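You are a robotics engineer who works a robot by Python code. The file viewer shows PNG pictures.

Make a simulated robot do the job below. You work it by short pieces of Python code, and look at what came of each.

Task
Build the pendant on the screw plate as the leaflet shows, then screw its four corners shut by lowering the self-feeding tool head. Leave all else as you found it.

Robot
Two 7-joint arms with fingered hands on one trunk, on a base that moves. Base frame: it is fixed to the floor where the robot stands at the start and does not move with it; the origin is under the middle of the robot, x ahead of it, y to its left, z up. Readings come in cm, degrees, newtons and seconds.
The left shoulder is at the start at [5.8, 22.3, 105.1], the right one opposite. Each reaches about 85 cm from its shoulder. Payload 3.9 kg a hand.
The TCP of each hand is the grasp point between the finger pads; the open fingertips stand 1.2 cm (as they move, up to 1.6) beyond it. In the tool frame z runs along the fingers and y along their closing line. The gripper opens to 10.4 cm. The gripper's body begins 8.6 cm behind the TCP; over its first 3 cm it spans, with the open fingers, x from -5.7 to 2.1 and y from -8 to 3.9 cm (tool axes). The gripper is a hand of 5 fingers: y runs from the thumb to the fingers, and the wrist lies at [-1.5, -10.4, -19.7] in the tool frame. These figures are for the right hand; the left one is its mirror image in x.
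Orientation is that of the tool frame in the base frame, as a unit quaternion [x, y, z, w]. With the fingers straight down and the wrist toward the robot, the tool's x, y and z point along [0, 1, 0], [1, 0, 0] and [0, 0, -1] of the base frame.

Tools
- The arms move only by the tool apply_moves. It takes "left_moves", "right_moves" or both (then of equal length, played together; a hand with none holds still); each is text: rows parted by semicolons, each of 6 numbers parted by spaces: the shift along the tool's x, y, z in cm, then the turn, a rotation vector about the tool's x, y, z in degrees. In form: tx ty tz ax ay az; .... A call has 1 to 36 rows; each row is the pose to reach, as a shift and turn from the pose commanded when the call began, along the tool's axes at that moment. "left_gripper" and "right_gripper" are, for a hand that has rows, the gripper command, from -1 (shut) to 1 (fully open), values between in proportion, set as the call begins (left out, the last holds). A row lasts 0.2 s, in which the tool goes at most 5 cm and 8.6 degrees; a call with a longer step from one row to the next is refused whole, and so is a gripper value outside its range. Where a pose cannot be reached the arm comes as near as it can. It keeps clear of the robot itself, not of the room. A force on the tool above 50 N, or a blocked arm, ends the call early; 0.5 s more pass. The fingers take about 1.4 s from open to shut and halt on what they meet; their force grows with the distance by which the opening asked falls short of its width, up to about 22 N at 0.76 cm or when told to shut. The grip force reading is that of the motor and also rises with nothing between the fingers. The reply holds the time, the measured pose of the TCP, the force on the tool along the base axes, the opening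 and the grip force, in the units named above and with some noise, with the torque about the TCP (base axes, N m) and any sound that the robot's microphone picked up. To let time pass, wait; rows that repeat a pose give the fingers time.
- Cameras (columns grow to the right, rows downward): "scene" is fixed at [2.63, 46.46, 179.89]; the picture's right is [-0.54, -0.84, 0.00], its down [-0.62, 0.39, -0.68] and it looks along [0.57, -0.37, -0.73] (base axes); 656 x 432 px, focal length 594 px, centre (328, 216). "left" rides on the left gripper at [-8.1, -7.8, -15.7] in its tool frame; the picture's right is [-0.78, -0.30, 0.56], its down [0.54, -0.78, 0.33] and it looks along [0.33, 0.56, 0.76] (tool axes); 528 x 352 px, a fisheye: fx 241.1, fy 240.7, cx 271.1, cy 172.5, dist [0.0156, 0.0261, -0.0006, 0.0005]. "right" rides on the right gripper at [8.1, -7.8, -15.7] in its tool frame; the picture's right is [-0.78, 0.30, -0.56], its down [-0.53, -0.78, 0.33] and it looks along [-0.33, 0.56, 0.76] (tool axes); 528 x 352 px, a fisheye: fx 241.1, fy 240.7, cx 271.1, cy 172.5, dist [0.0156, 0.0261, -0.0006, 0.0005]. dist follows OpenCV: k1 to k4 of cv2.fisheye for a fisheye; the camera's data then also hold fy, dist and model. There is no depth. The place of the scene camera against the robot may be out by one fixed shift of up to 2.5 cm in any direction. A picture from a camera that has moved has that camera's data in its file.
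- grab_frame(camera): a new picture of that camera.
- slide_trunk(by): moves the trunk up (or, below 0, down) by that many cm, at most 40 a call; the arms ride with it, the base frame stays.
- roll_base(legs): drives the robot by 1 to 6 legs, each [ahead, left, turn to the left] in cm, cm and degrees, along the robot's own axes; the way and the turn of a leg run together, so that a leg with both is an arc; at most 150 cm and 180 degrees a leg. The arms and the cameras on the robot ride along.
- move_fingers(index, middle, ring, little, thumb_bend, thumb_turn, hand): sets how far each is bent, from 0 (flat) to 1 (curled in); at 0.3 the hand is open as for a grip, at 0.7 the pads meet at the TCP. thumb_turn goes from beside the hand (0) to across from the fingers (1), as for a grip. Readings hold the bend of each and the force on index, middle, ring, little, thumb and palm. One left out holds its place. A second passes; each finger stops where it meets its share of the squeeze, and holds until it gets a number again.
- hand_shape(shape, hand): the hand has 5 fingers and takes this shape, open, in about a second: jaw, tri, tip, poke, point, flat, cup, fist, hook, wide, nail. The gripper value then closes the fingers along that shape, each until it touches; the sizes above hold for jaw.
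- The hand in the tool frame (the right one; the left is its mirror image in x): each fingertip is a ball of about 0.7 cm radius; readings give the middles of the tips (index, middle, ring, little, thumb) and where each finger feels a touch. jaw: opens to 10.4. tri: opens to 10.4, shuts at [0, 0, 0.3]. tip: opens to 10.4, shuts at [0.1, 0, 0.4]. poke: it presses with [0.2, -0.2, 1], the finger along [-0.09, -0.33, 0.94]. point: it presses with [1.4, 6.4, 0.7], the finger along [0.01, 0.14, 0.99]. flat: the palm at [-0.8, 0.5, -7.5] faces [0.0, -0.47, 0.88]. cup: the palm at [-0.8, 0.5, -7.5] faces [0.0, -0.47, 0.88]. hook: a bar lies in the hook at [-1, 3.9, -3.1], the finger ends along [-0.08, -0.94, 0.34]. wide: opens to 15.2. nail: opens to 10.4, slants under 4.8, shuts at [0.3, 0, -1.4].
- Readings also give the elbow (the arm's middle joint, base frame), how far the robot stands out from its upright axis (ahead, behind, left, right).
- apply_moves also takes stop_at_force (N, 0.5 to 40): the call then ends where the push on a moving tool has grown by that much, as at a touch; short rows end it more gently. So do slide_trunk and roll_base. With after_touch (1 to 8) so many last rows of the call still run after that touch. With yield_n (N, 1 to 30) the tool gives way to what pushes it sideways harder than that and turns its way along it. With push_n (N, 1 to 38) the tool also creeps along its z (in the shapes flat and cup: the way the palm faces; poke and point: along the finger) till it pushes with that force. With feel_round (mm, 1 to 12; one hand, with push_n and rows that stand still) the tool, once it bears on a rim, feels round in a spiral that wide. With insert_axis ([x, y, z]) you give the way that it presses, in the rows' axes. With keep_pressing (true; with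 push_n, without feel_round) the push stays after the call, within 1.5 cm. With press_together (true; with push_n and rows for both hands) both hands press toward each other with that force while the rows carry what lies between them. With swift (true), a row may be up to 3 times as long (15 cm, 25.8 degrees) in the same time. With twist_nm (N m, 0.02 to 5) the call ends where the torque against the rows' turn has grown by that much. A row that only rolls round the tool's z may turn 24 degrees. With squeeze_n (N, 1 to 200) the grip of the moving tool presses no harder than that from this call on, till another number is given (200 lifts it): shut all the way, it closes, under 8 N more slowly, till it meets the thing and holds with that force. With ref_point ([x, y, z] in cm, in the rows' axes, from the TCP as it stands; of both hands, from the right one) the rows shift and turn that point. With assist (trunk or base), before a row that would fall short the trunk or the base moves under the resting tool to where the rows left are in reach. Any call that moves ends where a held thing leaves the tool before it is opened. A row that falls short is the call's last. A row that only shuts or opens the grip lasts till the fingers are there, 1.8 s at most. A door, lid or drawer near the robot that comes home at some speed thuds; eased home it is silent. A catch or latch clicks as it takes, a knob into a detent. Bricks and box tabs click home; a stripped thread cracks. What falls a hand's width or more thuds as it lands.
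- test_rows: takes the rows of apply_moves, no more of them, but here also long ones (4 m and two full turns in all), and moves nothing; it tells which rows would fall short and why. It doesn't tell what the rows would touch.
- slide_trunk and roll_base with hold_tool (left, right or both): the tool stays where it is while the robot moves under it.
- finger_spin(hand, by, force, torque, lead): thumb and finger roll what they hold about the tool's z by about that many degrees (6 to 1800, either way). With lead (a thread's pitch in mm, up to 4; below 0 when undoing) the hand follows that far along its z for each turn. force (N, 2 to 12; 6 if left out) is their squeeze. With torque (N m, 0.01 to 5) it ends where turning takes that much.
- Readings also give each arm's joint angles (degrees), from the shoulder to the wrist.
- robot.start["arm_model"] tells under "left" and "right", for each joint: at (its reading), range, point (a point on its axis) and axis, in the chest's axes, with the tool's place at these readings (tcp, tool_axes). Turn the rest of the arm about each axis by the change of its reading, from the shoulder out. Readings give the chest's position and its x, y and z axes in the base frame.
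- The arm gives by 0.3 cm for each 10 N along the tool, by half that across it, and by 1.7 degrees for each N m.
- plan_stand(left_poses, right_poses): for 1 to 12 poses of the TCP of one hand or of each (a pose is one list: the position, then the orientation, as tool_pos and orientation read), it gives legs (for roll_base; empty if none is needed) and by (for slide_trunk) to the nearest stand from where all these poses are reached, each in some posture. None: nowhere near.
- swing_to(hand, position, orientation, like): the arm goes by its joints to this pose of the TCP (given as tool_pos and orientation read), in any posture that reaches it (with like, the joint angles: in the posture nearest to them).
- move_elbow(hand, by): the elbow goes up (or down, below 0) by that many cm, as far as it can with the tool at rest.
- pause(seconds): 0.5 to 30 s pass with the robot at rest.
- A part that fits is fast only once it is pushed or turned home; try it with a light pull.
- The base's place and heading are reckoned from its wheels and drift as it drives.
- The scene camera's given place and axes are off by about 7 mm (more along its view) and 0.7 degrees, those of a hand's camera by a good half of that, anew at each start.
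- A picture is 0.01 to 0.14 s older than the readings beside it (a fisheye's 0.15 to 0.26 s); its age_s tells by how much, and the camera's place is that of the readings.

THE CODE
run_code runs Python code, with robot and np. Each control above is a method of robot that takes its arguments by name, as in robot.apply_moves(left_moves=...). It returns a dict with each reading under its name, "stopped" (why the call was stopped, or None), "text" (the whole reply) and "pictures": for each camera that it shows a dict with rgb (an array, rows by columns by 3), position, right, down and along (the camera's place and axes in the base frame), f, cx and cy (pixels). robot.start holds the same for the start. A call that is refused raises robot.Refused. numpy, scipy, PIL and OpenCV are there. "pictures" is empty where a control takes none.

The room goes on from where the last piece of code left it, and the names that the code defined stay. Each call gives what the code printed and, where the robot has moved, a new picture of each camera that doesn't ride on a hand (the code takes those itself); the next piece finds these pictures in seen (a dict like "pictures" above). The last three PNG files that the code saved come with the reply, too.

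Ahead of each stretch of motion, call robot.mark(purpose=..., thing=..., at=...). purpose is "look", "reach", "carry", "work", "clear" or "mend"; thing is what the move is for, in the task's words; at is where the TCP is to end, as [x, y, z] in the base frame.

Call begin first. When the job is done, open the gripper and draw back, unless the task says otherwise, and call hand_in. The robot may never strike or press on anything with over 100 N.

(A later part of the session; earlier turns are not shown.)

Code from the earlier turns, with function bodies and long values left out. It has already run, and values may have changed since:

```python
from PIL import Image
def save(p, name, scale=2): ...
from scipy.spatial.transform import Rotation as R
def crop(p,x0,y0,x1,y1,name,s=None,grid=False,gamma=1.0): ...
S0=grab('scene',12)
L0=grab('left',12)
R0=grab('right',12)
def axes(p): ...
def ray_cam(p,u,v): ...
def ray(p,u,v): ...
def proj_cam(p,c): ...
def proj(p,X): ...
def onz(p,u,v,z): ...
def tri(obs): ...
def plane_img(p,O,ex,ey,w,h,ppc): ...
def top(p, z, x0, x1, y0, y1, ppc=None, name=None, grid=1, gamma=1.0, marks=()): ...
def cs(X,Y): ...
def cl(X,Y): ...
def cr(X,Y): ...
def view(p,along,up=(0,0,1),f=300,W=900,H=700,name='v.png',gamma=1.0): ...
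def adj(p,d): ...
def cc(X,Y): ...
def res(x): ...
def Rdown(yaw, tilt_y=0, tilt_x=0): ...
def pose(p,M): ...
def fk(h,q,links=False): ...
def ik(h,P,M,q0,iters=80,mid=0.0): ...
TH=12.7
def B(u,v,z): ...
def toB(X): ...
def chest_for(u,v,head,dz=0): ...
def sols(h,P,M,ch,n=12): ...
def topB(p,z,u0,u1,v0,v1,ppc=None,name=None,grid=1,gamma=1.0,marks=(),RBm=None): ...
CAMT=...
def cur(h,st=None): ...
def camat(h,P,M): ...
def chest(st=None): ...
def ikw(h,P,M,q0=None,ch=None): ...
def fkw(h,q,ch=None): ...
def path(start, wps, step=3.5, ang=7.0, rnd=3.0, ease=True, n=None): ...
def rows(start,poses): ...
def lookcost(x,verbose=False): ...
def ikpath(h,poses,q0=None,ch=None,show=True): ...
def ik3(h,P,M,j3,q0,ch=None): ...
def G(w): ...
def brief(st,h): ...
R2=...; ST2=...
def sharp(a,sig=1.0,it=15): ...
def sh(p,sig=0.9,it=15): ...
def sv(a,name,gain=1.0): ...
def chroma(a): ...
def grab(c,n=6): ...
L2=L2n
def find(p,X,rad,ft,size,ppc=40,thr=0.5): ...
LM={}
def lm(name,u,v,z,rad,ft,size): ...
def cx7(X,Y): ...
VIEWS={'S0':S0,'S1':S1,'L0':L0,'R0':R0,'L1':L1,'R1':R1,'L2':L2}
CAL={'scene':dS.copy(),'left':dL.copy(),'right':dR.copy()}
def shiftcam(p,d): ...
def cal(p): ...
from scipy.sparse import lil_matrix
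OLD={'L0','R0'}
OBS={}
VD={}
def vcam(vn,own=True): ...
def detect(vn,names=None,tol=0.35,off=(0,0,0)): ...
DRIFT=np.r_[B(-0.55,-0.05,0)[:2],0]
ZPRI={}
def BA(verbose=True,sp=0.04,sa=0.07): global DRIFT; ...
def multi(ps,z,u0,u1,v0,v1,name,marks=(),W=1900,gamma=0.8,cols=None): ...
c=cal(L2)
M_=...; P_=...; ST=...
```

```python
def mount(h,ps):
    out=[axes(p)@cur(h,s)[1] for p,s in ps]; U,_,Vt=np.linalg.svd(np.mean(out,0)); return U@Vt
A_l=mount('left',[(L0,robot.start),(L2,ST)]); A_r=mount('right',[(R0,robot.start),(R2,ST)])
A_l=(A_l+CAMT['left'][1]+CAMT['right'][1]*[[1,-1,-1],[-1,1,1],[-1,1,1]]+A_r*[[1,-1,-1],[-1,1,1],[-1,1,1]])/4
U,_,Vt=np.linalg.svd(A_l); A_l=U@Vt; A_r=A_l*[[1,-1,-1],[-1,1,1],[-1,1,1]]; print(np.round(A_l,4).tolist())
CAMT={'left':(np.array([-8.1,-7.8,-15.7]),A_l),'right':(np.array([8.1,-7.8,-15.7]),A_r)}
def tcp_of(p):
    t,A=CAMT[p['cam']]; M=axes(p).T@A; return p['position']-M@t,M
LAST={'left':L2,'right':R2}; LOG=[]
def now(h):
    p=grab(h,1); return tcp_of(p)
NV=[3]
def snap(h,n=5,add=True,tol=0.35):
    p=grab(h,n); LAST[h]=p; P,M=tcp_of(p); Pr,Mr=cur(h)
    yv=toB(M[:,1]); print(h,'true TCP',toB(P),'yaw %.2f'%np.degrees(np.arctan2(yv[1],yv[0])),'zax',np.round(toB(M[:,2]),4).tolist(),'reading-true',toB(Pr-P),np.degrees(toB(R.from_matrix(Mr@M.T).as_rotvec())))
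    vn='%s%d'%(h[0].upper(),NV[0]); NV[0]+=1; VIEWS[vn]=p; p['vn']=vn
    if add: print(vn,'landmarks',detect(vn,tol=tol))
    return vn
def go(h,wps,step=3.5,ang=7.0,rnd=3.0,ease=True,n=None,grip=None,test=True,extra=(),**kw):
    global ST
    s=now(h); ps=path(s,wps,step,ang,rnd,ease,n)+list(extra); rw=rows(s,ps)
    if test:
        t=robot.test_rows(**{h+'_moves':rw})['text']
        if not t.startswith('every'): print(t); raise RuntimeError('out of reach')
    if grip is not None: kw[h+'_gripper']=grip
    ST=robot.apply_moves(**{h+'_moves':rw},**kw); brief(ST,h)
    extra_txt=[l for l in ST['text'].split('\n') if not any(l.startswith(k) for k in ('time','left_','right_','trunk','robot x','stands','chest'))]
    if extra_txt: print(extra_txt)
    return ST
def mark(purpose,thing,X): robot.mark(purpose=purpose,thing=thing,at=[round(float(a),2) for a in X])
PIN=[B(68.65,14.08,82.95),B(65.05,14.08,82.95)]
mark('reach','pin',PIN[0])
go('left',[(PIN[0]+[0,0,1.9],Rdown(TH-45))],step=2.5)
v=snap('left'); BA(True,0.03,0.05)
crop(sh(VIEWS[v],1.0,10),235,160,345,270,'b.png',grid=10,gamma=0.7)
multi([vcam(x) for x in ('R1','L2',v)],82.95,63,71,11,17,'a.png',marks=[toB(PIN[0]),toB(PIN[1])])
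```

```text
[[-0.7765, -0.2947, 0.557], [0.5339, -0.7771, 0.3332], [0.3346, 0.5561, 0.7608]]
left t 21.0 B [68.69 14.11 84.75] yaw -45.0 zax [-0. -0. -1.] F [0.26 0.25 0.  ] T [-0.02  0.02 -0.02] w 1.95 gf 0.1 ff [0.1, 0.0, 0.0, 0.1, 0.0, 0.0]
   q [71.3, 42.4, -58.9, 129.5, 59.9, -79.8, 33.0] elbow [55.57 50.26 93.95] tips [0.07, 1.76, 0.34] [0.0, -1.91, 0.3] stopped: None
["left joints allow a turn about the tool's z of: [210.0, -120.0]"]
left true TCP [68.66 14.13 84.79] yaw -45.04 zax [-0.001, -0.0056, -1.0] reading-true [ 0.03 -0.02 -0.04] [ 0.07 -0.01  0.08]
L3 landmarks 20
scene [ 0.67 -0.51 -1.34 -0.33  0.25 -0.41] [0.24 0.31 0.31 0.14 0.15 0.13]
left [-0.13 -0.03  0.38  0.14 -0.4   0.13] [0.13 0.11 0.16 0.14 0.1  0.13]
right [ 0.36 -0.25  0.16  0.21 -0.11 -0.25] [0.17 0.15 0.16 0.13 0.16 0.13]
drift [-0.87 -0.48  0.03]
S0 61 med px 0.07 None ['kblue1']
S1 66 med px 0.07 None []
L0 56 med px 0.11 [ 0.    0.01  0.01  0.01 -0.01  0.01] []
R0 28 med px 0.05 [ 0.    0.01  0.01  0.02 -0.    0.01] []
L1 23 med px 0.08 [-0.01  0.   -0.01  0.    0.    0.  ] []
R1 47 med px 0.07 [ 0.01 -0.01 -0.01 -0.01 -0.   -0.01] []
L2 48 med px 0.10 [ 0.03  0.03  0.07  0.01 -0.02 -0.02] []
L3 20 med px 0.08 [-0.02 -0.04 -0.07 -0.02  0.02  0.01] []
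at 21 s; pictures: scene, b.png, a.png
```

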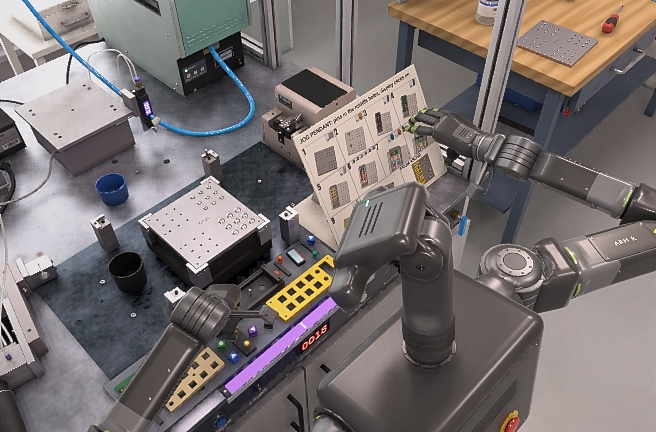

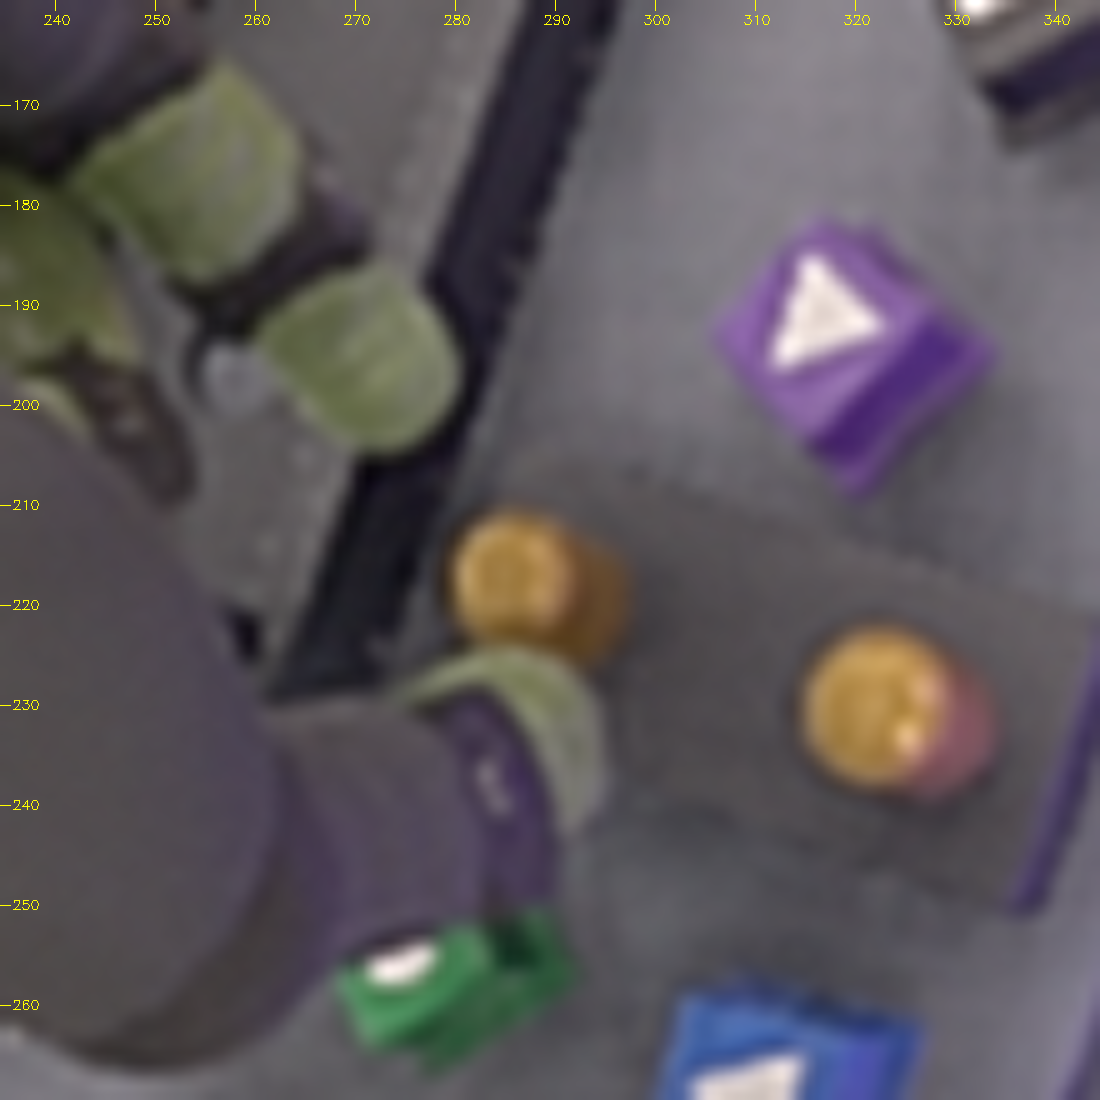

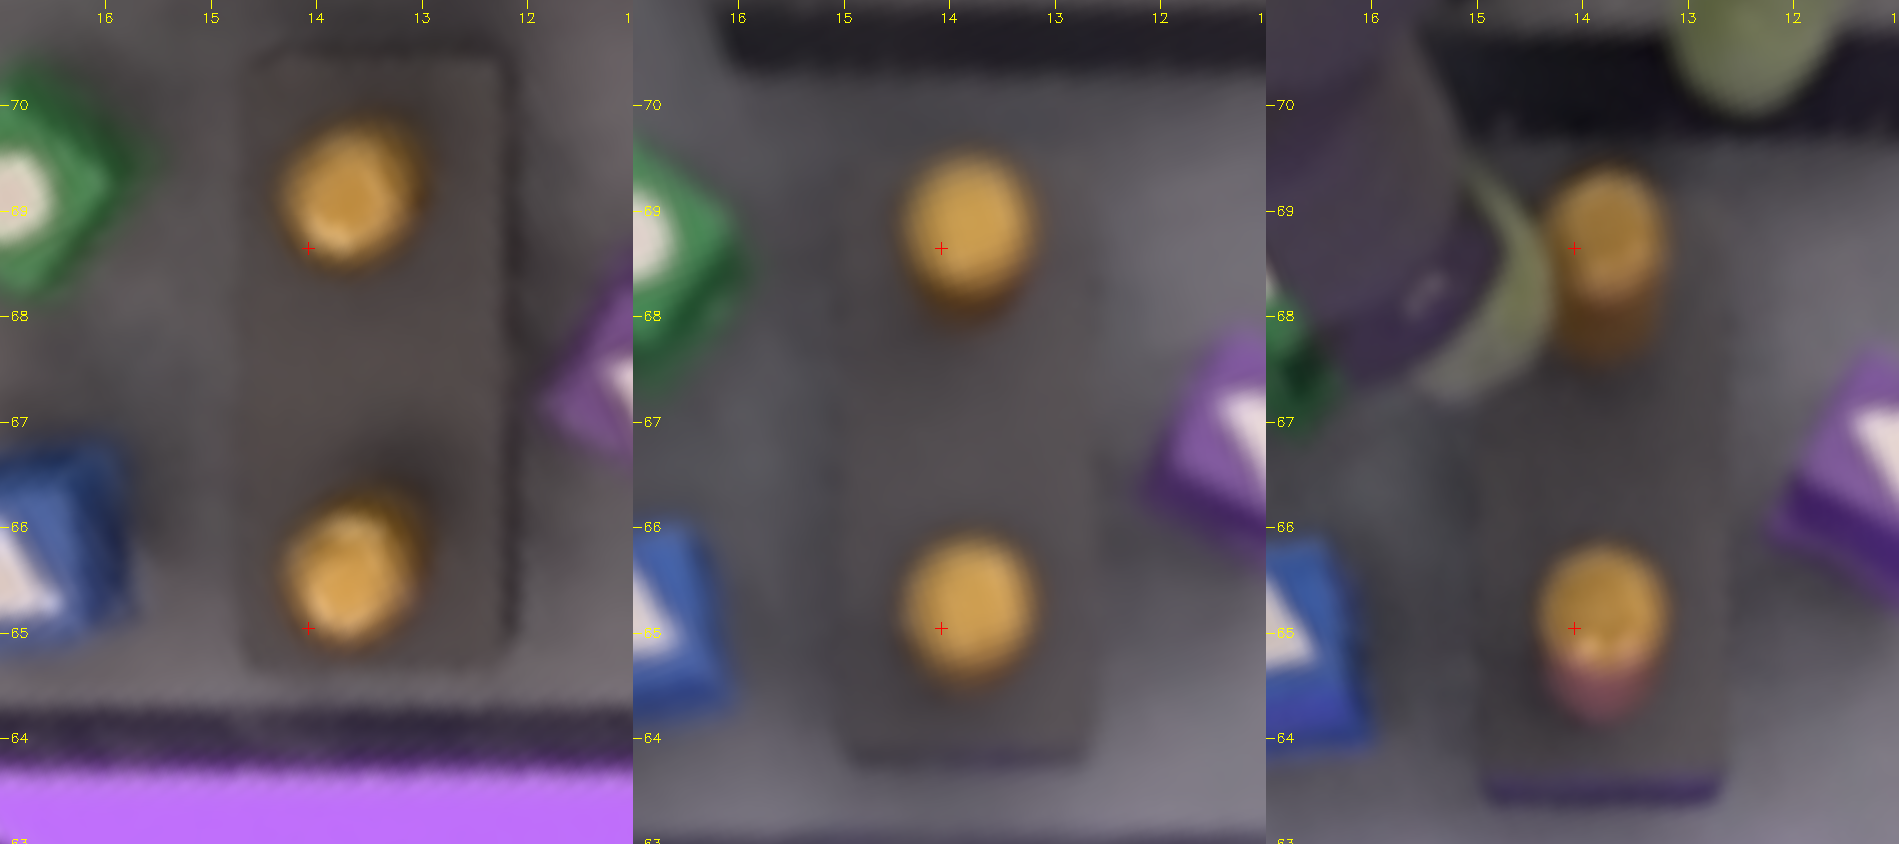

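```python
RD={'L0':cur('left',robot.start),'R0':cur('right',robot.start),'L2':cur('left',ST2),'L3':cur('left',ST),
    'L1':(np.array([64.13,58.14,94.55]),R.from_quat([0.627,0.779,-0.001,0.0]).as_matrix()),'R1':(np.array([80.25,17.12,102.25]),R.from_quat([0.626,0.779,-0.002,0.0]).as_matrix())}
for v in RD:
    P,M=tcp_of(VIEWS[v]); print(v,toB(RD[v][0]-P),np.degrees(toB(R.from_matrix(RD[v][1]@M.T).as_rotvec())))
RAW={v:dict(VIEWS[v]) for v in VIEWS}
def fromread(v):
    p=dict(RAW[v]); P,M=RD[v]; t,A=CAMT[p['cam']]; p['position']=P+M@t; p['right'],p['down'],p['along']=A@M.T; return p
print('--- picture poses'); BA(True,0.08,0.08); print(toB(LM['kpurp2']['X']),toB(LM['h11']['X']))
for v in RD: VIEWS[v]=fromread(v)
print('--- reading poses'); BA(True,0.08,0.08); print(toB(LM['kpurp2']['X']),toB(LM['h11']['X']))
```

```text
L0 [-0.12  0.08 -0.08] [-0.02  0.    0.02]
R0 [-0.18  0.11  0.01] [ 0.11  0.16 -0.09]
L2 [ 0.13  0.02 -0.12] [-0.05  0.1  -0.03]
L3 [ 0.03 -0.02 -0.04] [ 0.07 -0.01  0.08]
L1 [0.04 0.19 0.04] [ 0.13 -0.04  0.03]
R1 [-0.1   0.19  0.17] [-0.02 -0.03  0.02]
--- picture poses
scene [ 0.71 -0.4  -0.74 -0.27  0.33 -0.4 ] [0.3  0.35 0.42 0.16 0.17 0.15]
left [-0.08  0.12  0.17  0.2  -0.36  0.13] [0.14 0.13 0.17 0.16 0.13 0.15]
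right [ 0.11 -0.1  -0.01  0.17  0.01 -0.24] [0.19 0.16 0.18 0.15 0.18 0.15]
drift [-0.69 -0.36  0.03]
S0 61 med px 0.06 None ['kblue1']
S1 66 med px 0.06 None []
L0 56 med px 0.11 [ 0.02  0.03  0.03  0.   -0.03  0.01] []
R0 28 med px 0.05 [0.   0.01 0.03 0.02 0.   0.  ] []
L1 23 med px 0.08 [-0.01  0.01 -0.01  0.01  0.   -0.  ] []
R1 47 med px 0.08 [ 0.01 -0.02 -0.03 -0.01 -0.   -0.02] []
L2 48 med px 0.09 [ 0.04  0.05  0.1  -0.01 -0.03 -0.01] []
L3 20 med px 0.06 [-0.06 -0.08 -0.1   0.01  0.03  0.01] []
[66.88 11.01 82.57] [86.38  7.5  88.48]
--- reading poses
scene [ 0.99 -0.45 -0.94 -0.22  0.47 -0.38] [0.3  0.35 0.42 0.16 0.17 0.14]
left [-0.01  0.16  0.    0.26 -0.26  0.13] [0.14 0.13 0.17 0.16 0.13 0.15]
right [ 0.15  0.    0.08  0.03  0.02 -0.23] [0.19 0.16 0.18 0.15 0.18 0.15]
drift [-0.54 -0.36  0.08]
S0 61 med px 0.06 None ['kblue1']
S1 66 med px 0.06 None []
L0 56 med px 0.11 [-0.    0.01  0.03 -0.01 -0.02 -0.01] []
R0 28 med px 0.06 [ 0.02  0.02 -0.01 -0.01 -0.    0.03] []
L1 23 med px 0.07 [ 0.02  0.   -0.01  0.01 -0.01  0.01] []
R1 47 med px 0.07 [-0.01 -0.02  0.02  0.01  0.   -0.05] []
L2 48 med px 0.07 [0.06 0.04 0.03 0.03 0.   0.01] []
L3 20 med px 0.06 [-0.08 -0.04 -0.05 -0.    0.02 -0.  ] []
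[66.83 11.1  82.55] [86.36  7.62 88.47]
at 21 s; pictures: none, as the robot has not moved
```

```python
old=dict(OBS['L3'])
ST=robot.pause(seconds=0.5); brief(ST,'left')
v=snap('left',add=False); VD[v]=VD['L3'].copy(); RAW[v]=dict(VIEWS[v]); RD[v]=cur('left'); VIEWS[v]=fromread(v); detect(v)
print({k:np.round(OBS[v][k]-old[k],2).tolist() for k in old if k in OBS[v]})
print(toB(RAW[v]['position']-RAW['L3']['position']),toB(RD[v][0]-RD['L3'][0]))
```

```text
left t 21.5 B [68.71 14.12 84.74] yaw -45.0 zax [-0. -0. -1.] F [-0.39  1.01 -0.5 ] T [-0.01  0.04 -0.01] w 1.95 gf 0.1 ff [0.0, 0.0, 0.0, 0.0, 0.0, 0.1]
   q [71.3, 42.5, -58.9, 129.4, 59.9, -79.8, 32.9] elbow [55.57 50.26 93.95] tips [0.07, 1.76, 0.34] [0.0, -1.91, 0.3] stopped: None
left true TCP [68.67 14.14 84.78] yaw -45.04 zax [-0.0013, -0.0054, -1.0] reading-true [ 0.03 -0.02 -0.04] [ 0.06 -0.03  0.08]
{'cs00': [-0.61, -1.24], 'cs01': [-0.51, -1.12], 'cs10': [-0.74, -1.27], 'cs11': [-0.49, -1.37], 'cs20': [-0.63, -1.29], 'cs21': [-0.46, -1.35], 'covA': [-0.72, -1.04], 'covB': [-0.51, -1.13], 'pcbgreen': [-1.38, 0.05], 'pcbred': [-1.36, 0.27], 'kblack': [-0.67, -0.9], 'kpurp2': [-1.04, -0.55], 'kblue1': [-1.11, 0.24], 'g10': [-1.47, 0.71], 'g20': [-1.49, 0.58], 'g21': [-1.37, 0.73], 'g30': [-1.55, 0.32], 'g31': [-1.34, 0.57], 'gp1': [-1.54, 0.7], 'hp2': [-0.77, -1.51]}
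[0.01 0.01 0.  ] [ 0.01  0.01 -0.01]
at 21 s; pictures: scene
```

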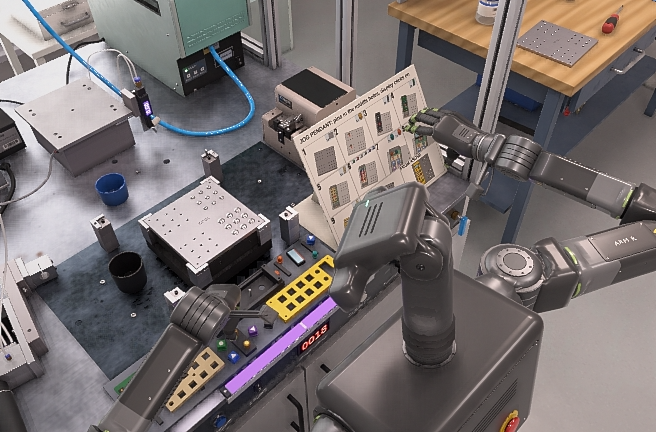

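```python
for D in (OBS,VD,RD): D.pop('L3',None)
VD['L4']=np.zeros(6)
for v in RD: VIEWS[v]=dict(RAW[v])
print('--- picture poses'); BA(True,0.08,0.08); print(toB(LM['kpurp2']['X']),toB(LM['h11']['X']))
for v in RD: VIEWS[v]=fromread(v)
print('--- reading poses'); BA(True,0.08,0.08); print(toB(LM['kpurp2']['X']),toB(LM['h11']['X']))
```

```text
--- picture poses
scene [ 0.55 -0.33 -0.4  -0.27  0.28 -0.38] [0.29 0.34 0.41 0.16 0.17 0.15]
left [-0.06  0.18  0.14  0.19 -0.41  0.13] [0.14 0.13 0.17 0.16 0.13 0.15]
right [-0.   -0.08 -0.11  0.2   0.01 -0.23] [0.19 0.16 0.18 0.15 0.18 0.15]
drift [-0.61 -0.27  0.03]
S0 61 med px 0.07 None ['kblue1']
S1 66 med px 0.07 None []
L0 56 med px 0.11 [ 0.    0.01 -0.   -0.01 -0.02  0.01] []
R0 28 med px 0.05 [-0.    0.    0.02  0.01  0.    0.01] []
L1 23 med px 0.07 [-0.    0.01 -0.03  0.01 -0.01  0.  ] []
R1 47 med px 0.09 [ 0.   -0.01 -0.03 -0.   -0.   -0.02] []
L2 48 med px 0.09 [-0.    0.05  0.05 -0.02 -0.02 -0.01] []
L4 28 med px 0.06 [-0.   -0.05  0.01  0.03  0.03  0.  ] ['kgreen']
[66.79 11.1  82.75] [86.19  7.6  88.62]
--- reading poses
scene [ 0.85 -0.37 -0.61 -0.23  0.43 -0.36] [0.29 0.34 0.41 0.16 0.17 0.14]
left [ 0.01  0.22 -0.04  0.25 -0.3   0.13] [0.14 0.13 0.17 0.16 0.13 0.15]
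right [ 0.05  0.02 -0.01  0.05  0.03 -0.22] [0.19 0.16 0.18 0.15 0.18 0.15]
drift [-0.46 -0.28  0.08]
S0 61 med px 0.06 None ['kblue1']
S1 66 med px 0.06 None []
L0 56 med px 0.11 [-0.02 -0.   -0.   -0.02 -0.02 -0.01] []
R0 28 med px 0.06 [ 0.02  0.01 -0.01 -0.01 -0.    0.04] []
L1 23 med px 0.07 [ 0.02 -0.01 -0.04  0.01 -0.03  0.01] []
R1 47 med px 0.08 [-0.02 -0.01  0.01  0.02  0.01 -0.05] []
L2 48 med px 0.07 [ 0.02  0.03 -0.02  0.03  0.02  0.01] []
L4 28 med px 0.06 [-0.03  0.    0.05 -0.    0.01 -0.  ] ['kgreen']
[66.74 11.18 82.72] [86.18  7.71 88.61]
at 21 s; pictures: none, as the robot has not moved
```

```python
def blend(p,rd):
    P,M=tcp_of(p); Pr,Mr=rd; P=(P+Pr)/2; M=R.from_rotvec(0.35*R.from_matrix(Mr@M.T).as_rotvec()).as_matrix()@M
    q=dict(p); t,A=CAMT[p['cam']]; q['position']=P+M@t; q['right'],q['down'],q['along']=A@M.T; return q
for v in RD: VIEWS[v]=blend(RAW[v],RD[v])
BA(True,0.06,0.06)
OFF={'left':(np.zeros(3),np.eye(3)),'right':(np.zeros(3),np.eye(3))}
def rawnow(h): return tcp_of(blend(grab(h,1),cur(h)))
def now(h):
    P,M=rawnow(h); return P+OFF[h][0],OFF[h][1]@M
def tcpv(vn): return tcp_of(adj(VIEWS[vn],VD.get(vn,np.zeros(6))))
def setoff(vn):
    h=VIEWS[vn]['cam']; P0,M0=tcp_of(VIEWS[vn]); P,M=tcpv(vn); OFF[h]=(P-P0,M@M0.T)
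def showpose(P,M):
    yv=toB(M[:,1]); return '%s yaw %.2f zax %s'%(toB(P),np.degrees(np.arctan2(yv[1],yv[0])),np.round(toB(M[:,2])[:2],4).tolist())
def snap(h,n=5,wait=0.5,tol=0.35,ba=True):
    global ST
    if wait: ST=robot.pause(seconds=wait)
    p=grab(h,n); vn='%s%d'%(h[0].upper(),NV[0]); NV[0]+=1; p['vn']=vn; p['st']=ST
    RAW[vn]=p; RD[vn]=cur(h); VIEWS[vn]=blend(p,RD[vn]); LAST[h]=vn
    k=detect(vn,tol=tol)
    if ba:
        BA(False,0.06,0.06); detect(vn,tol=0.2); BA(False,0.06,0.06); setoff(vn)
    print(vn,'landmarks',len(OBS[vn]),'TCP',showpose(*tcpv(vn)),'VD',VD.get(vn),'F',toB(ST[h+'_contact_force']),'w',ST[h+'_grip_width'])
    return vn
setoff('L4'); print(showpose(*now('left')))
multi([vcam(x) for x in ('R1','L2','L4')],82.92,63,71,11,17,'a.png',marks=[toB(PIN[0]),toB(PIN[1])])
multi([vcam(x) for x in ('R0','R1','L2','L4')],81.5,62.5,71,11,17,'b.png',gamma=0.55)
```

```text
scene [ 0.67 -0.35 -0.53 -0.25  0.34 -0.37] [0.27 0.33 0.37 0.16 0.16 0.14]
left [-0.03  0.21  0.05  0.22 -0.38  0.14] [0.13 0.12 0.17 0.15 0.11 0.14]
right [ 0.02 -0.03 -0.07  0.14  0.02 -0.23] [0.18 0.16 0.17 0.14 0.17 0.14]
drift [-0.54 -0.28  0.05]
S0 61 med px 0.07 None ['kblue1']
S1 66 med px 0.06 None []
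L0 56 med px 0.11 [-0.01  0.   -0.   -0.01 -0.01  0.  ] []
R0 28 med px 0.06 [0.01 0.01 0.   0.   0.   0.02] []
L1 23 med px 0.07 [ 0.01  0.   -0.02  0.01 -0.01  0.  ] []
R1 47 med px 0.08 [-0.01 -0.01 -0.01  0.    0.   -0.03] []
L2 48 med px 0.08 [ 0.01  0.03  0.01  0.   -0.01 -0.  ] []
L4 28 med px 0.06 [-0.01 -0.02  0.02  0.01  0.02  0.  ] ['kgreen']
[68.72 14.11 84.76] yaw -44.99 zax [-0.0009, -0.0049]
at 21 s; pictures: a.png, b.png
```

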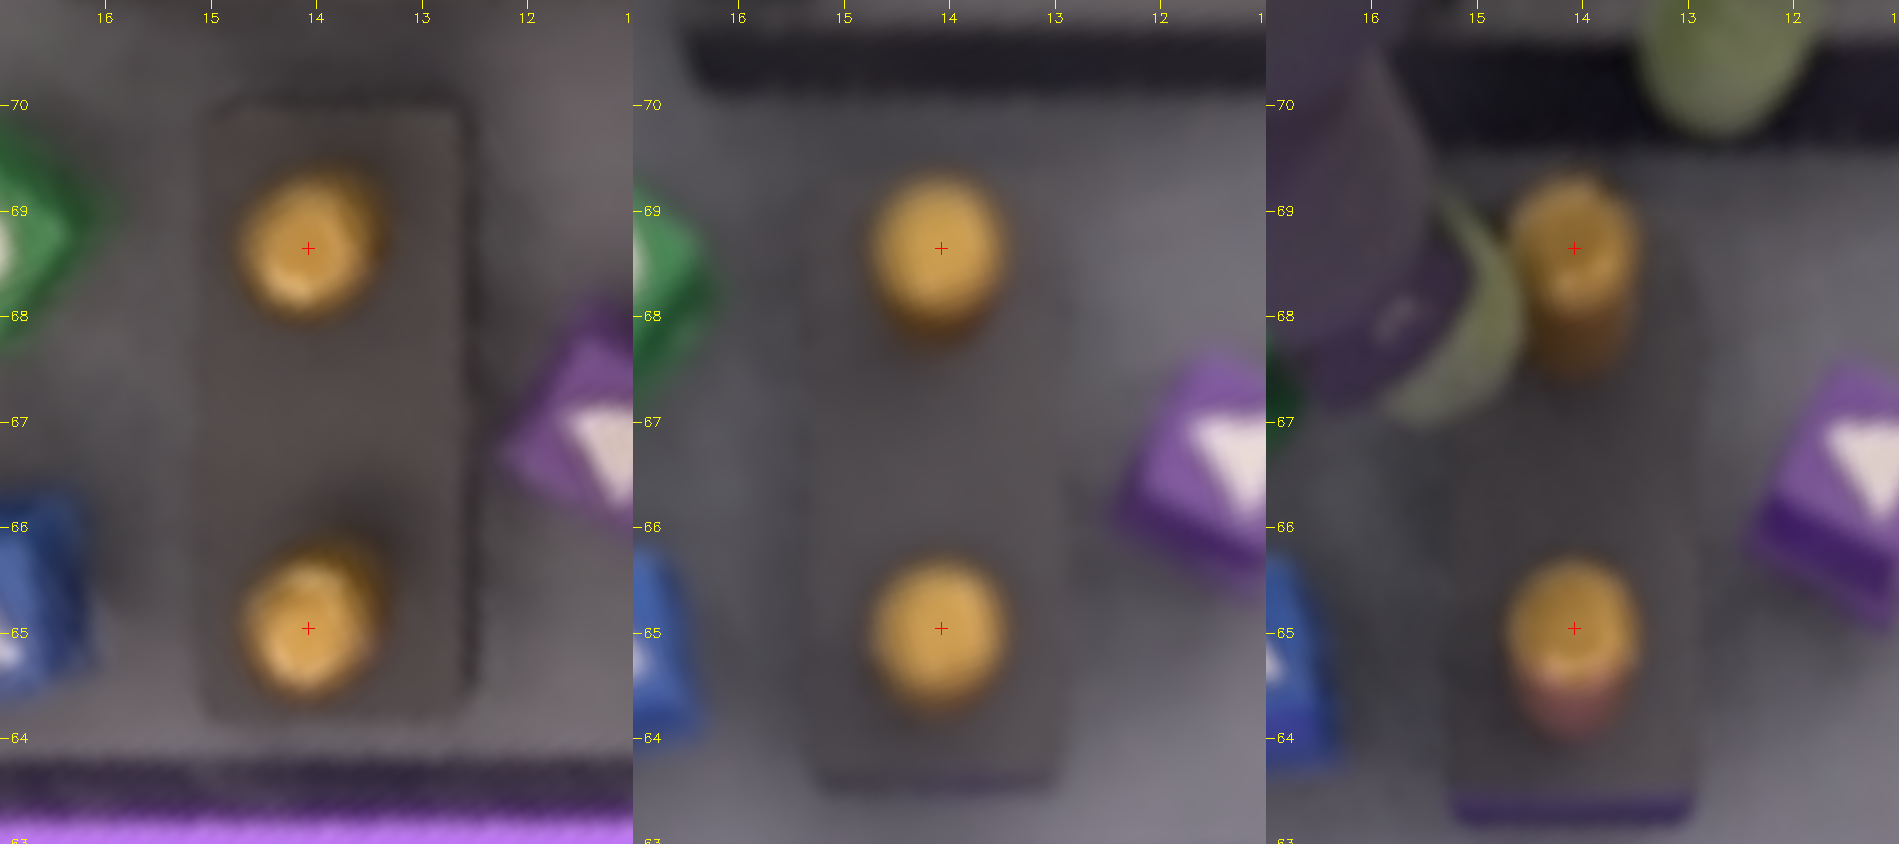

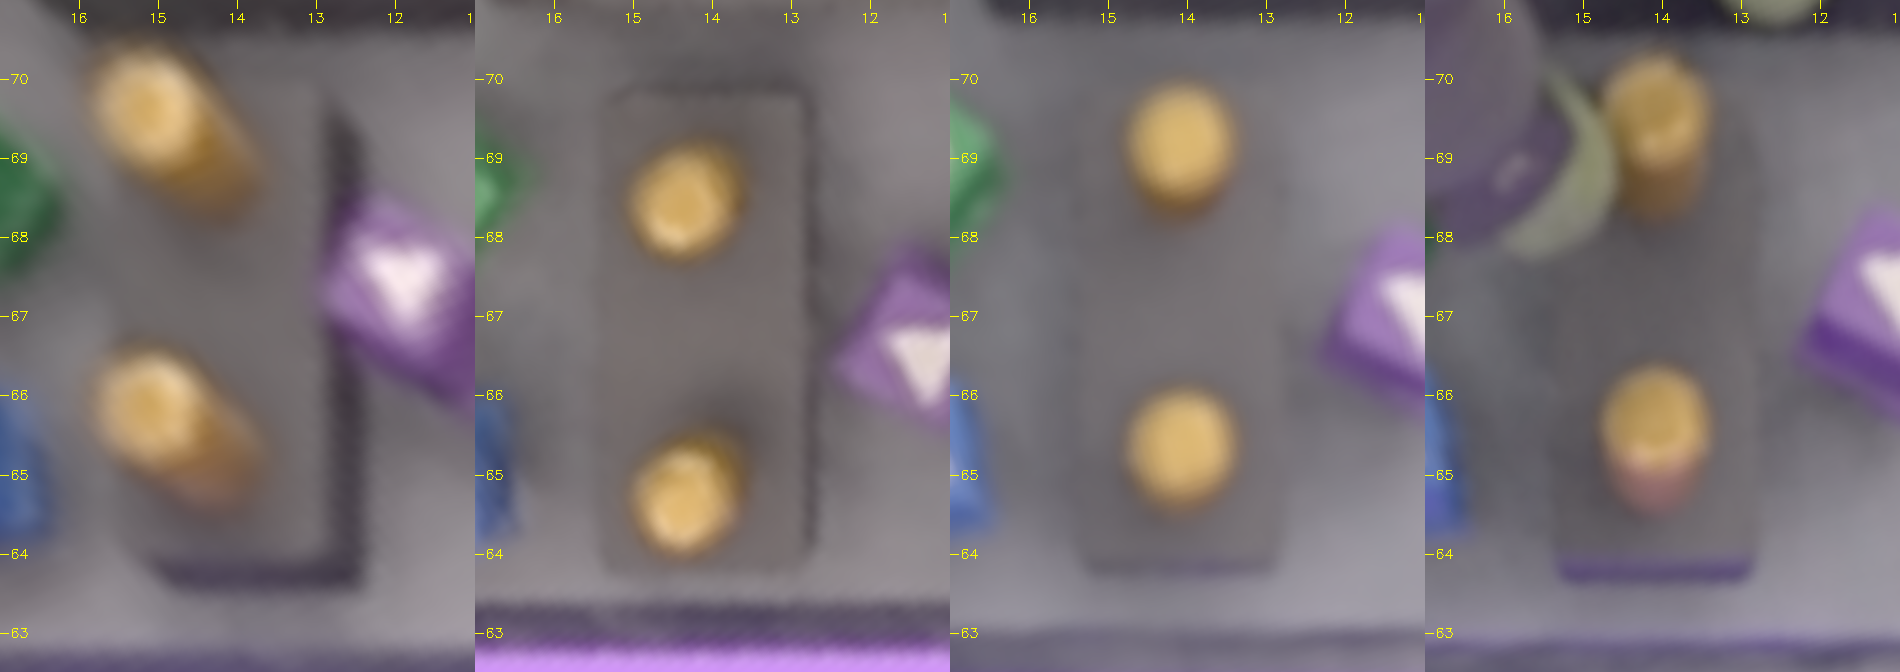

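```python
PIN=[B(68.66,14.1,82.93),B(65.03,14.1,82.93)]
def hold(h,n=1,grip=None,**kw):
    global ST
    if grip is not None: kw[h+'_gripper']=grip
    ST=robot.apply_moves(**{h+'_moves':'; '.join(['0 0 0 0 0 0']*n)},**kw); brief(ST,h); etxt(); return ST
def etxt():
    t=[l for l in ST['text'].split('\n') if not any(l.startswith(k) for k in ('time','left_','right_','trunk','robot x','stands','chest')) and 'allow a turn' not in l]
    if t: print(t)
mark('reach','pin',B(68.66,14.1,82.8))
go('left',[(B(68.66,14.1,82.8),Rdown(TH-45))],step=0.6,stop_at_force=3)
if not ST['stopped']:
    hold('left',1,grip=-1,squeeze_n=12)
    v=snap('left',wait=0)
    crop(sh(VIEWS[v],1.0,10),235,160,345,270,'b.png',grid=10,gamma=0.7)
    print({k:ST[k] for k in ST if 'touch' in k}, ST['left_fingertips'])
```

```text
left t 23.0 B [68.72 14.21 83.35] yaw -45.0 zax [-0. -0. -1.] F [ 0.1  -0.02  1.1 ] T [-0.02  0.04  0.  ] w 2.0 gf 0.0 ff [0.1, 0.0, 0.0, 0.1, 0.0, 0.0]
   q [69.5, 42.8, -59.7, 129.4, 57.9, -78.5, 32.6] elbow [54.81 50.19 93.22] tips [0.07, 1.76, 0.34] [0.0, -1.91, 0.3] stopped: stopped in row 5 (left hand): the force on the tool changed by as much as was asked; the commanded pose now lies on the row's line, as far along as the tool got
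["left joints allow a turn about the tool's z of: [210.0, -120.0]", "stopped in row 5 (left hand): the force on the tool changed by as much as was asked; the commanded pose now lies on the row's line, as far along as the tool got"]
at 23 s; pictures: scene
```

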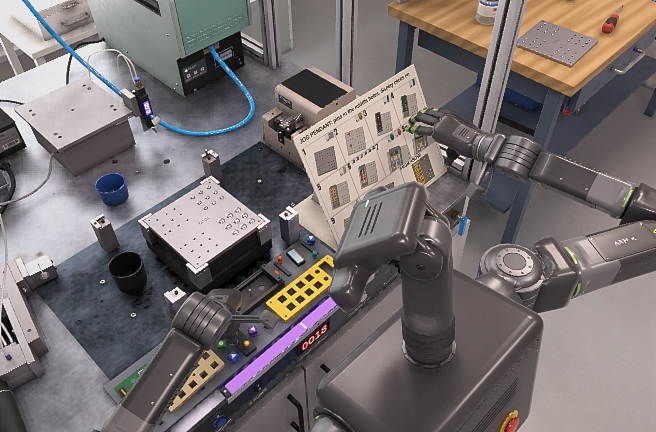

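```python
print(ST['text'])
v=snap('left')
crop(sh(VIEWS[v],1.0,10),235,160,345,270,'b.png',grid=10,gamma=0.7)
print({k:np.round(toB(find(vcam(v),LM[k]['X'],LM[k]['rad'],LM[k]['ft'],LM[k]['size'])[1]-LM[k]['X']),2) for k in ('hp1','hp2','kpurp2','kblue1') if k in OBS[v]})
multi([vcam(x) for x in ('R1','L2',v)],82.4,64,76,9,21,'a.png',gamma=0.6)
```

```text
time: 23.0
left_tool_pos: [63.91, 28.97, 83.35]
left_orientation: [0.876, 0.483, -0.001, 0.002]
left_contact_force: [0.1, 0.0, 1.1]
left_ft_torque: [-0.03, 0.03, 0.0]
left_grip_width: 2.0
left_grasp_force: 0.0
left_shape: tip
left_bend: [0.61, 0.93, 0.95, 0.96, 0.62, 1.0]
left_finger forces: [0.1, 0.0, 0.0, 0.1, 0.0, 0.0]
left_fingertips: [[0.07, 1.76, 0.34], [0.91, -0.3, -4.64], [2.49, -0.71, -5.49], [3.64, -0.82, -6.21], [0.0, -1.91, 0.3]]
left_joint angles: [69.5, 42.8, -59.7, 129.4, 57.9, -78.5, 32.6]
left_elbow: [42.44, 61.01, 93.22]
right_tool_pos: [74.63, -25.17, 96.98]
right_orientation: [0.519, 0.776, 0.163, 0.319]
right_contact_force: [-0.7, 0.7, 0.4]
right_ft_torque: [0.0, -0.01, 0.03]
right_grip_width: 10.36
right_grasp_force: 0.1
right_shape: jaw
right_bend: [0.3, 0.3, 0.3, 0.3, 0.3, 0.97]
right_finger forces: [0.0, 0.0, 0.0, 0.1, 0.0, 0.1]
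right_fingertips: [[0.48, 5.82, 0.34], [-1.17, 5.89, 0.42], [-2.78, 5.98, -0.01], [-4.23, 5.64, -1.85], [0.01, -5.92, 0.22]]
right_joint angles: [98.1, 121.4, -86.4, 132.1, -126.4, 19.4, -159.8]
right_elbow: [26.21, -39.34, 105.36]
left joints allow a turn about the tool's z of: [210.0, -120.0]
trunk travel left (down, up): [-17.4, 21.8]
robot x, y, heading: [23.97, 12.88, 12.1]
stands out: [48.1, 42.5, 50.7, 57.5]
chest position: [26.22, 13.14, 105.57]
chest axes: [[0.9628, 0.2113, -0.1686], [-0.2142, 0.9768, 0.0011], [0.1649, 0.035, 0.9857]]
stopped in row 5 (left hand): the force on the tool changed by as much as was asked; the commanded pose now lies on the row's line, as far along as the tool got
L5 landmarks 44 TCP [68.68 14.13 83.41] yaw -44.97 zax [-0.0007, -0.0049] VD [ 0.02 -0.01 -0.03 -0.02  0.    0.  ] F [ 0.   0.  -0.1] w 2.0
{'hp2': array([0.01, 0.01, 0.  ]), 'kpurp2': array([-0.  , -0.01,  0.  ]), 'kblue1': array([-0.01,  0.01,  0.  ])}
at 24 s; pictures: scene, b.png, a.png
```

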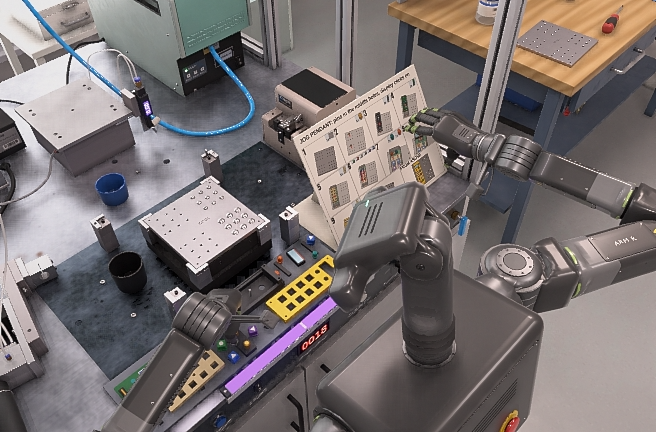

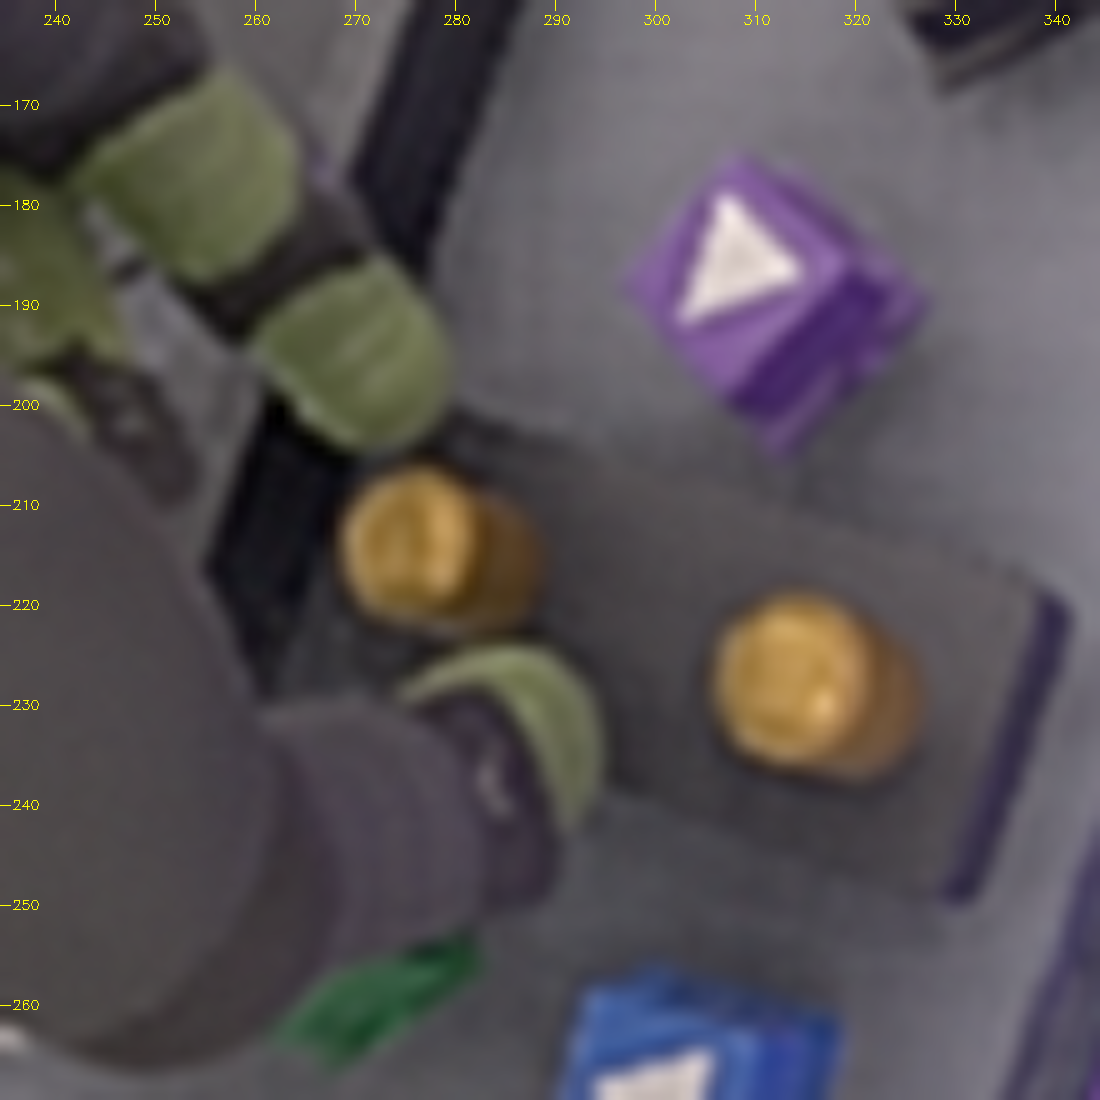

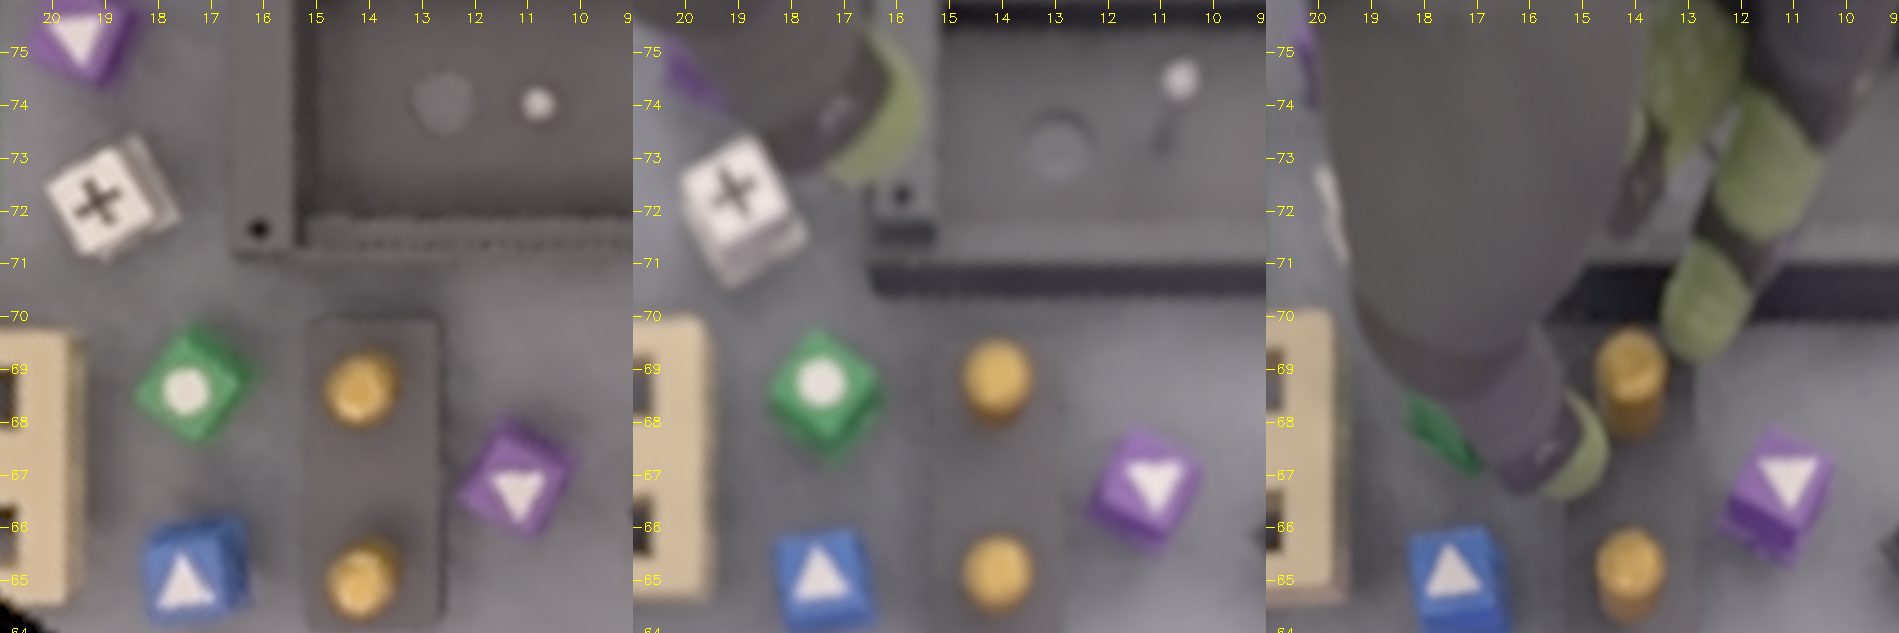

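```python
go('left',[(B(68.66,14.1,82.8),Rdown(TH-45))],step=0.35,ease=False,stop_at_force=5)
if not ST['stopped']:
    hold('left',1,grip=-1,squeeze_n=12)
    v=snap('left',wait=0)
    crop(sh(VIEWS[v],1.0,10),235,160,345,270,'b.png',grid=10,gamma=0.7)
    print({k:ST[k] for k in ST if 'touch' in k}, ST['left_fingertips'])
```

```text
left t 24.6 B [68.57 14.08 83.31] yaw -45.0 zax [ 0. -0. -1.] F [-0.11  0.43  2.  ] T [ 0.02  0.03 -0.05] w 2.01 gf 0.1 ff [0.0, 0.0, 0.1, 0.0, 1.6, 0.0]
   q [69.4, 42.8, -59.7, 129.5, 57.7, -78.6, 32.7] elbow [54.81 50.19 93.22] tips [0.07, 1.76, 0.34] [0.0, -1.91, 0.3] stopped: stopped in row 2 (left hand): the force on the tool changed by as much as was asked; the commanded pose now lies on the row's line, as far along as the tool got
["left joints allow a turn about the tool's z of: [210.0, -120.0]", "stopped in row 2 (left hand): the force on the tool changed by as much as was asked; the commanded pose now lies on the row's line, as far along as the tool got"]
at 25 s; pictures: scene
```

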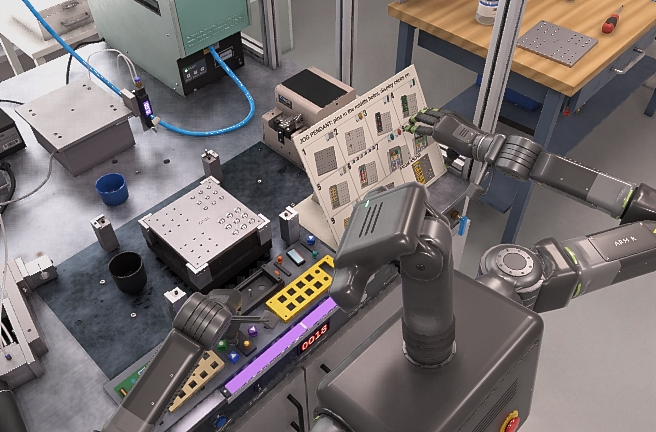

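```python
print([l for l in ST['text'].split('\n') if l.startswith('left')])
P,M=now('left'); print(showpose(P,M))
for k in ST:
    if 'touch' in k or 'feel' in k: print(k,ST[k])
```

```text
['left_tool_pos: [63.8, 28.81, 83.31]', 'left_orientation: [0.876, 0.483, 0.0, 0.002]', 'left_contact_force: [-0.2, 0.4, 2.0]', 'left_ft_torque: [0.01, 0.03, -0.05]', 'left_grip_width: 2.01', 'left_grasp_force: 0.1', 'left_shape: tip', 'left_bend: [0.61, 0.93, 0.95, 0.96, 0.62, 1.0]', 'left_finger forces: [0.0, 0.0, 0.1, 0.0, 1.6, 0.0]', 'left_fingertips: [[0.07, 1.76, 0.34], [0.91, -0.3, -4.64], [2.49, -0.71, -5.49], [3.64, -0.82, -6.21], [0.0, -1.91, 0.3]]', 'left_touch: [-, -, -, -, [-0.37, -2.14, 1.2]]', 'left_joint angles: [69.4, 42.8, -59.7, 129.5, 57.7, -78.6, 32.7]', 'left_elbow: [42.44, 61.01, 93.22]', "left joints allow a turn about the tool's z of: [210.0, -120.0]"]
[68.59 14.07 83.37] yaw -44.95 zax [0.0006, -0.0041]
left_touch [None, None, None, None, [-0.37, -2.14, 1.2]]
at 25 s; pictures: none, as the robot has not moved
```

```python
mark('work','pin',B(68.66,14.1,83.38))
go('left',[(B(68.66,14.1,83.39),Rdown(TH-45))],ease=False,grip=-1,squeeze_n=10)
hold('left',1,grip=-1)
v=snap('left',wait=0)
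crop(sh(VIEWS[v],1.0,10),235,160,345,270,'b.png',grid=10,gamma=0.7)
print({k:ST[k] for k in ST if 'touch' in k}, ST['left_fingertips'])
```

```text
left t 25.3 B [68.82 14.17 83.5 ] yaw -44.9 zax [ 0.    0.01 -1.  ] F [-0.39  0.09  3.3 ] T [ 0.01 -0.06  0.  ] w 0.07 gf 5.6 ff [3.5, 0.1, 0.0, 0.0, 2.4, 0.1]
   q [70.0, 42.2, -60.0, 129.2, 57.7, -79.4, 32.6] elbow [55.41 50.24 93.36] tips [-0.06, 0.98, 0.56] [0.06, -1.27, 0.39] stopped: None
["left joints allow a turn about the tool's z of: [210.0, -120.0]"]
left t 26.2 B [68.7  14.17 83.35] yaw -44.9 zax [ 0.    0.01 -1.  ] F [-1.23 -0.44  1.6 ] T [-0.01 -0.03  0.02] w 0.65 gf 10.0 ff [11.3, 0.0, 0.1, 0.0, 9.7, 0.0]
   q [69.9, 42.3, -60.0, 129.2, 57.7, -79.4, 32.6] elbow [55.04 50.16 93.17] tips [-0.03, 0.9, 0.36] [0.01, -1.14, 0.38] stopped: None
L6 landmarks 44 TCP [68.72 14.11 83.41] yaw -44.96 zax [0.0006, 0.0091] VD [ 0.01 -0.03  0.01  0.01  0.02  0.04] F [-1.23 -0.44  1.6 ] w 0.65
{'left_touch': [[-0.11, 0.58, 0.55], None, None, None, [0.18, -0.7, 0.28]]} [[-0.03, 0.9, 0.36], [0.9, -0.3, -5.5], [2.53, -0.76, -6.18], [3.63, -0.83, -6.69], [0.01, -1.14, 0.38]]
at 26 s; pictures: scene, b.png
```

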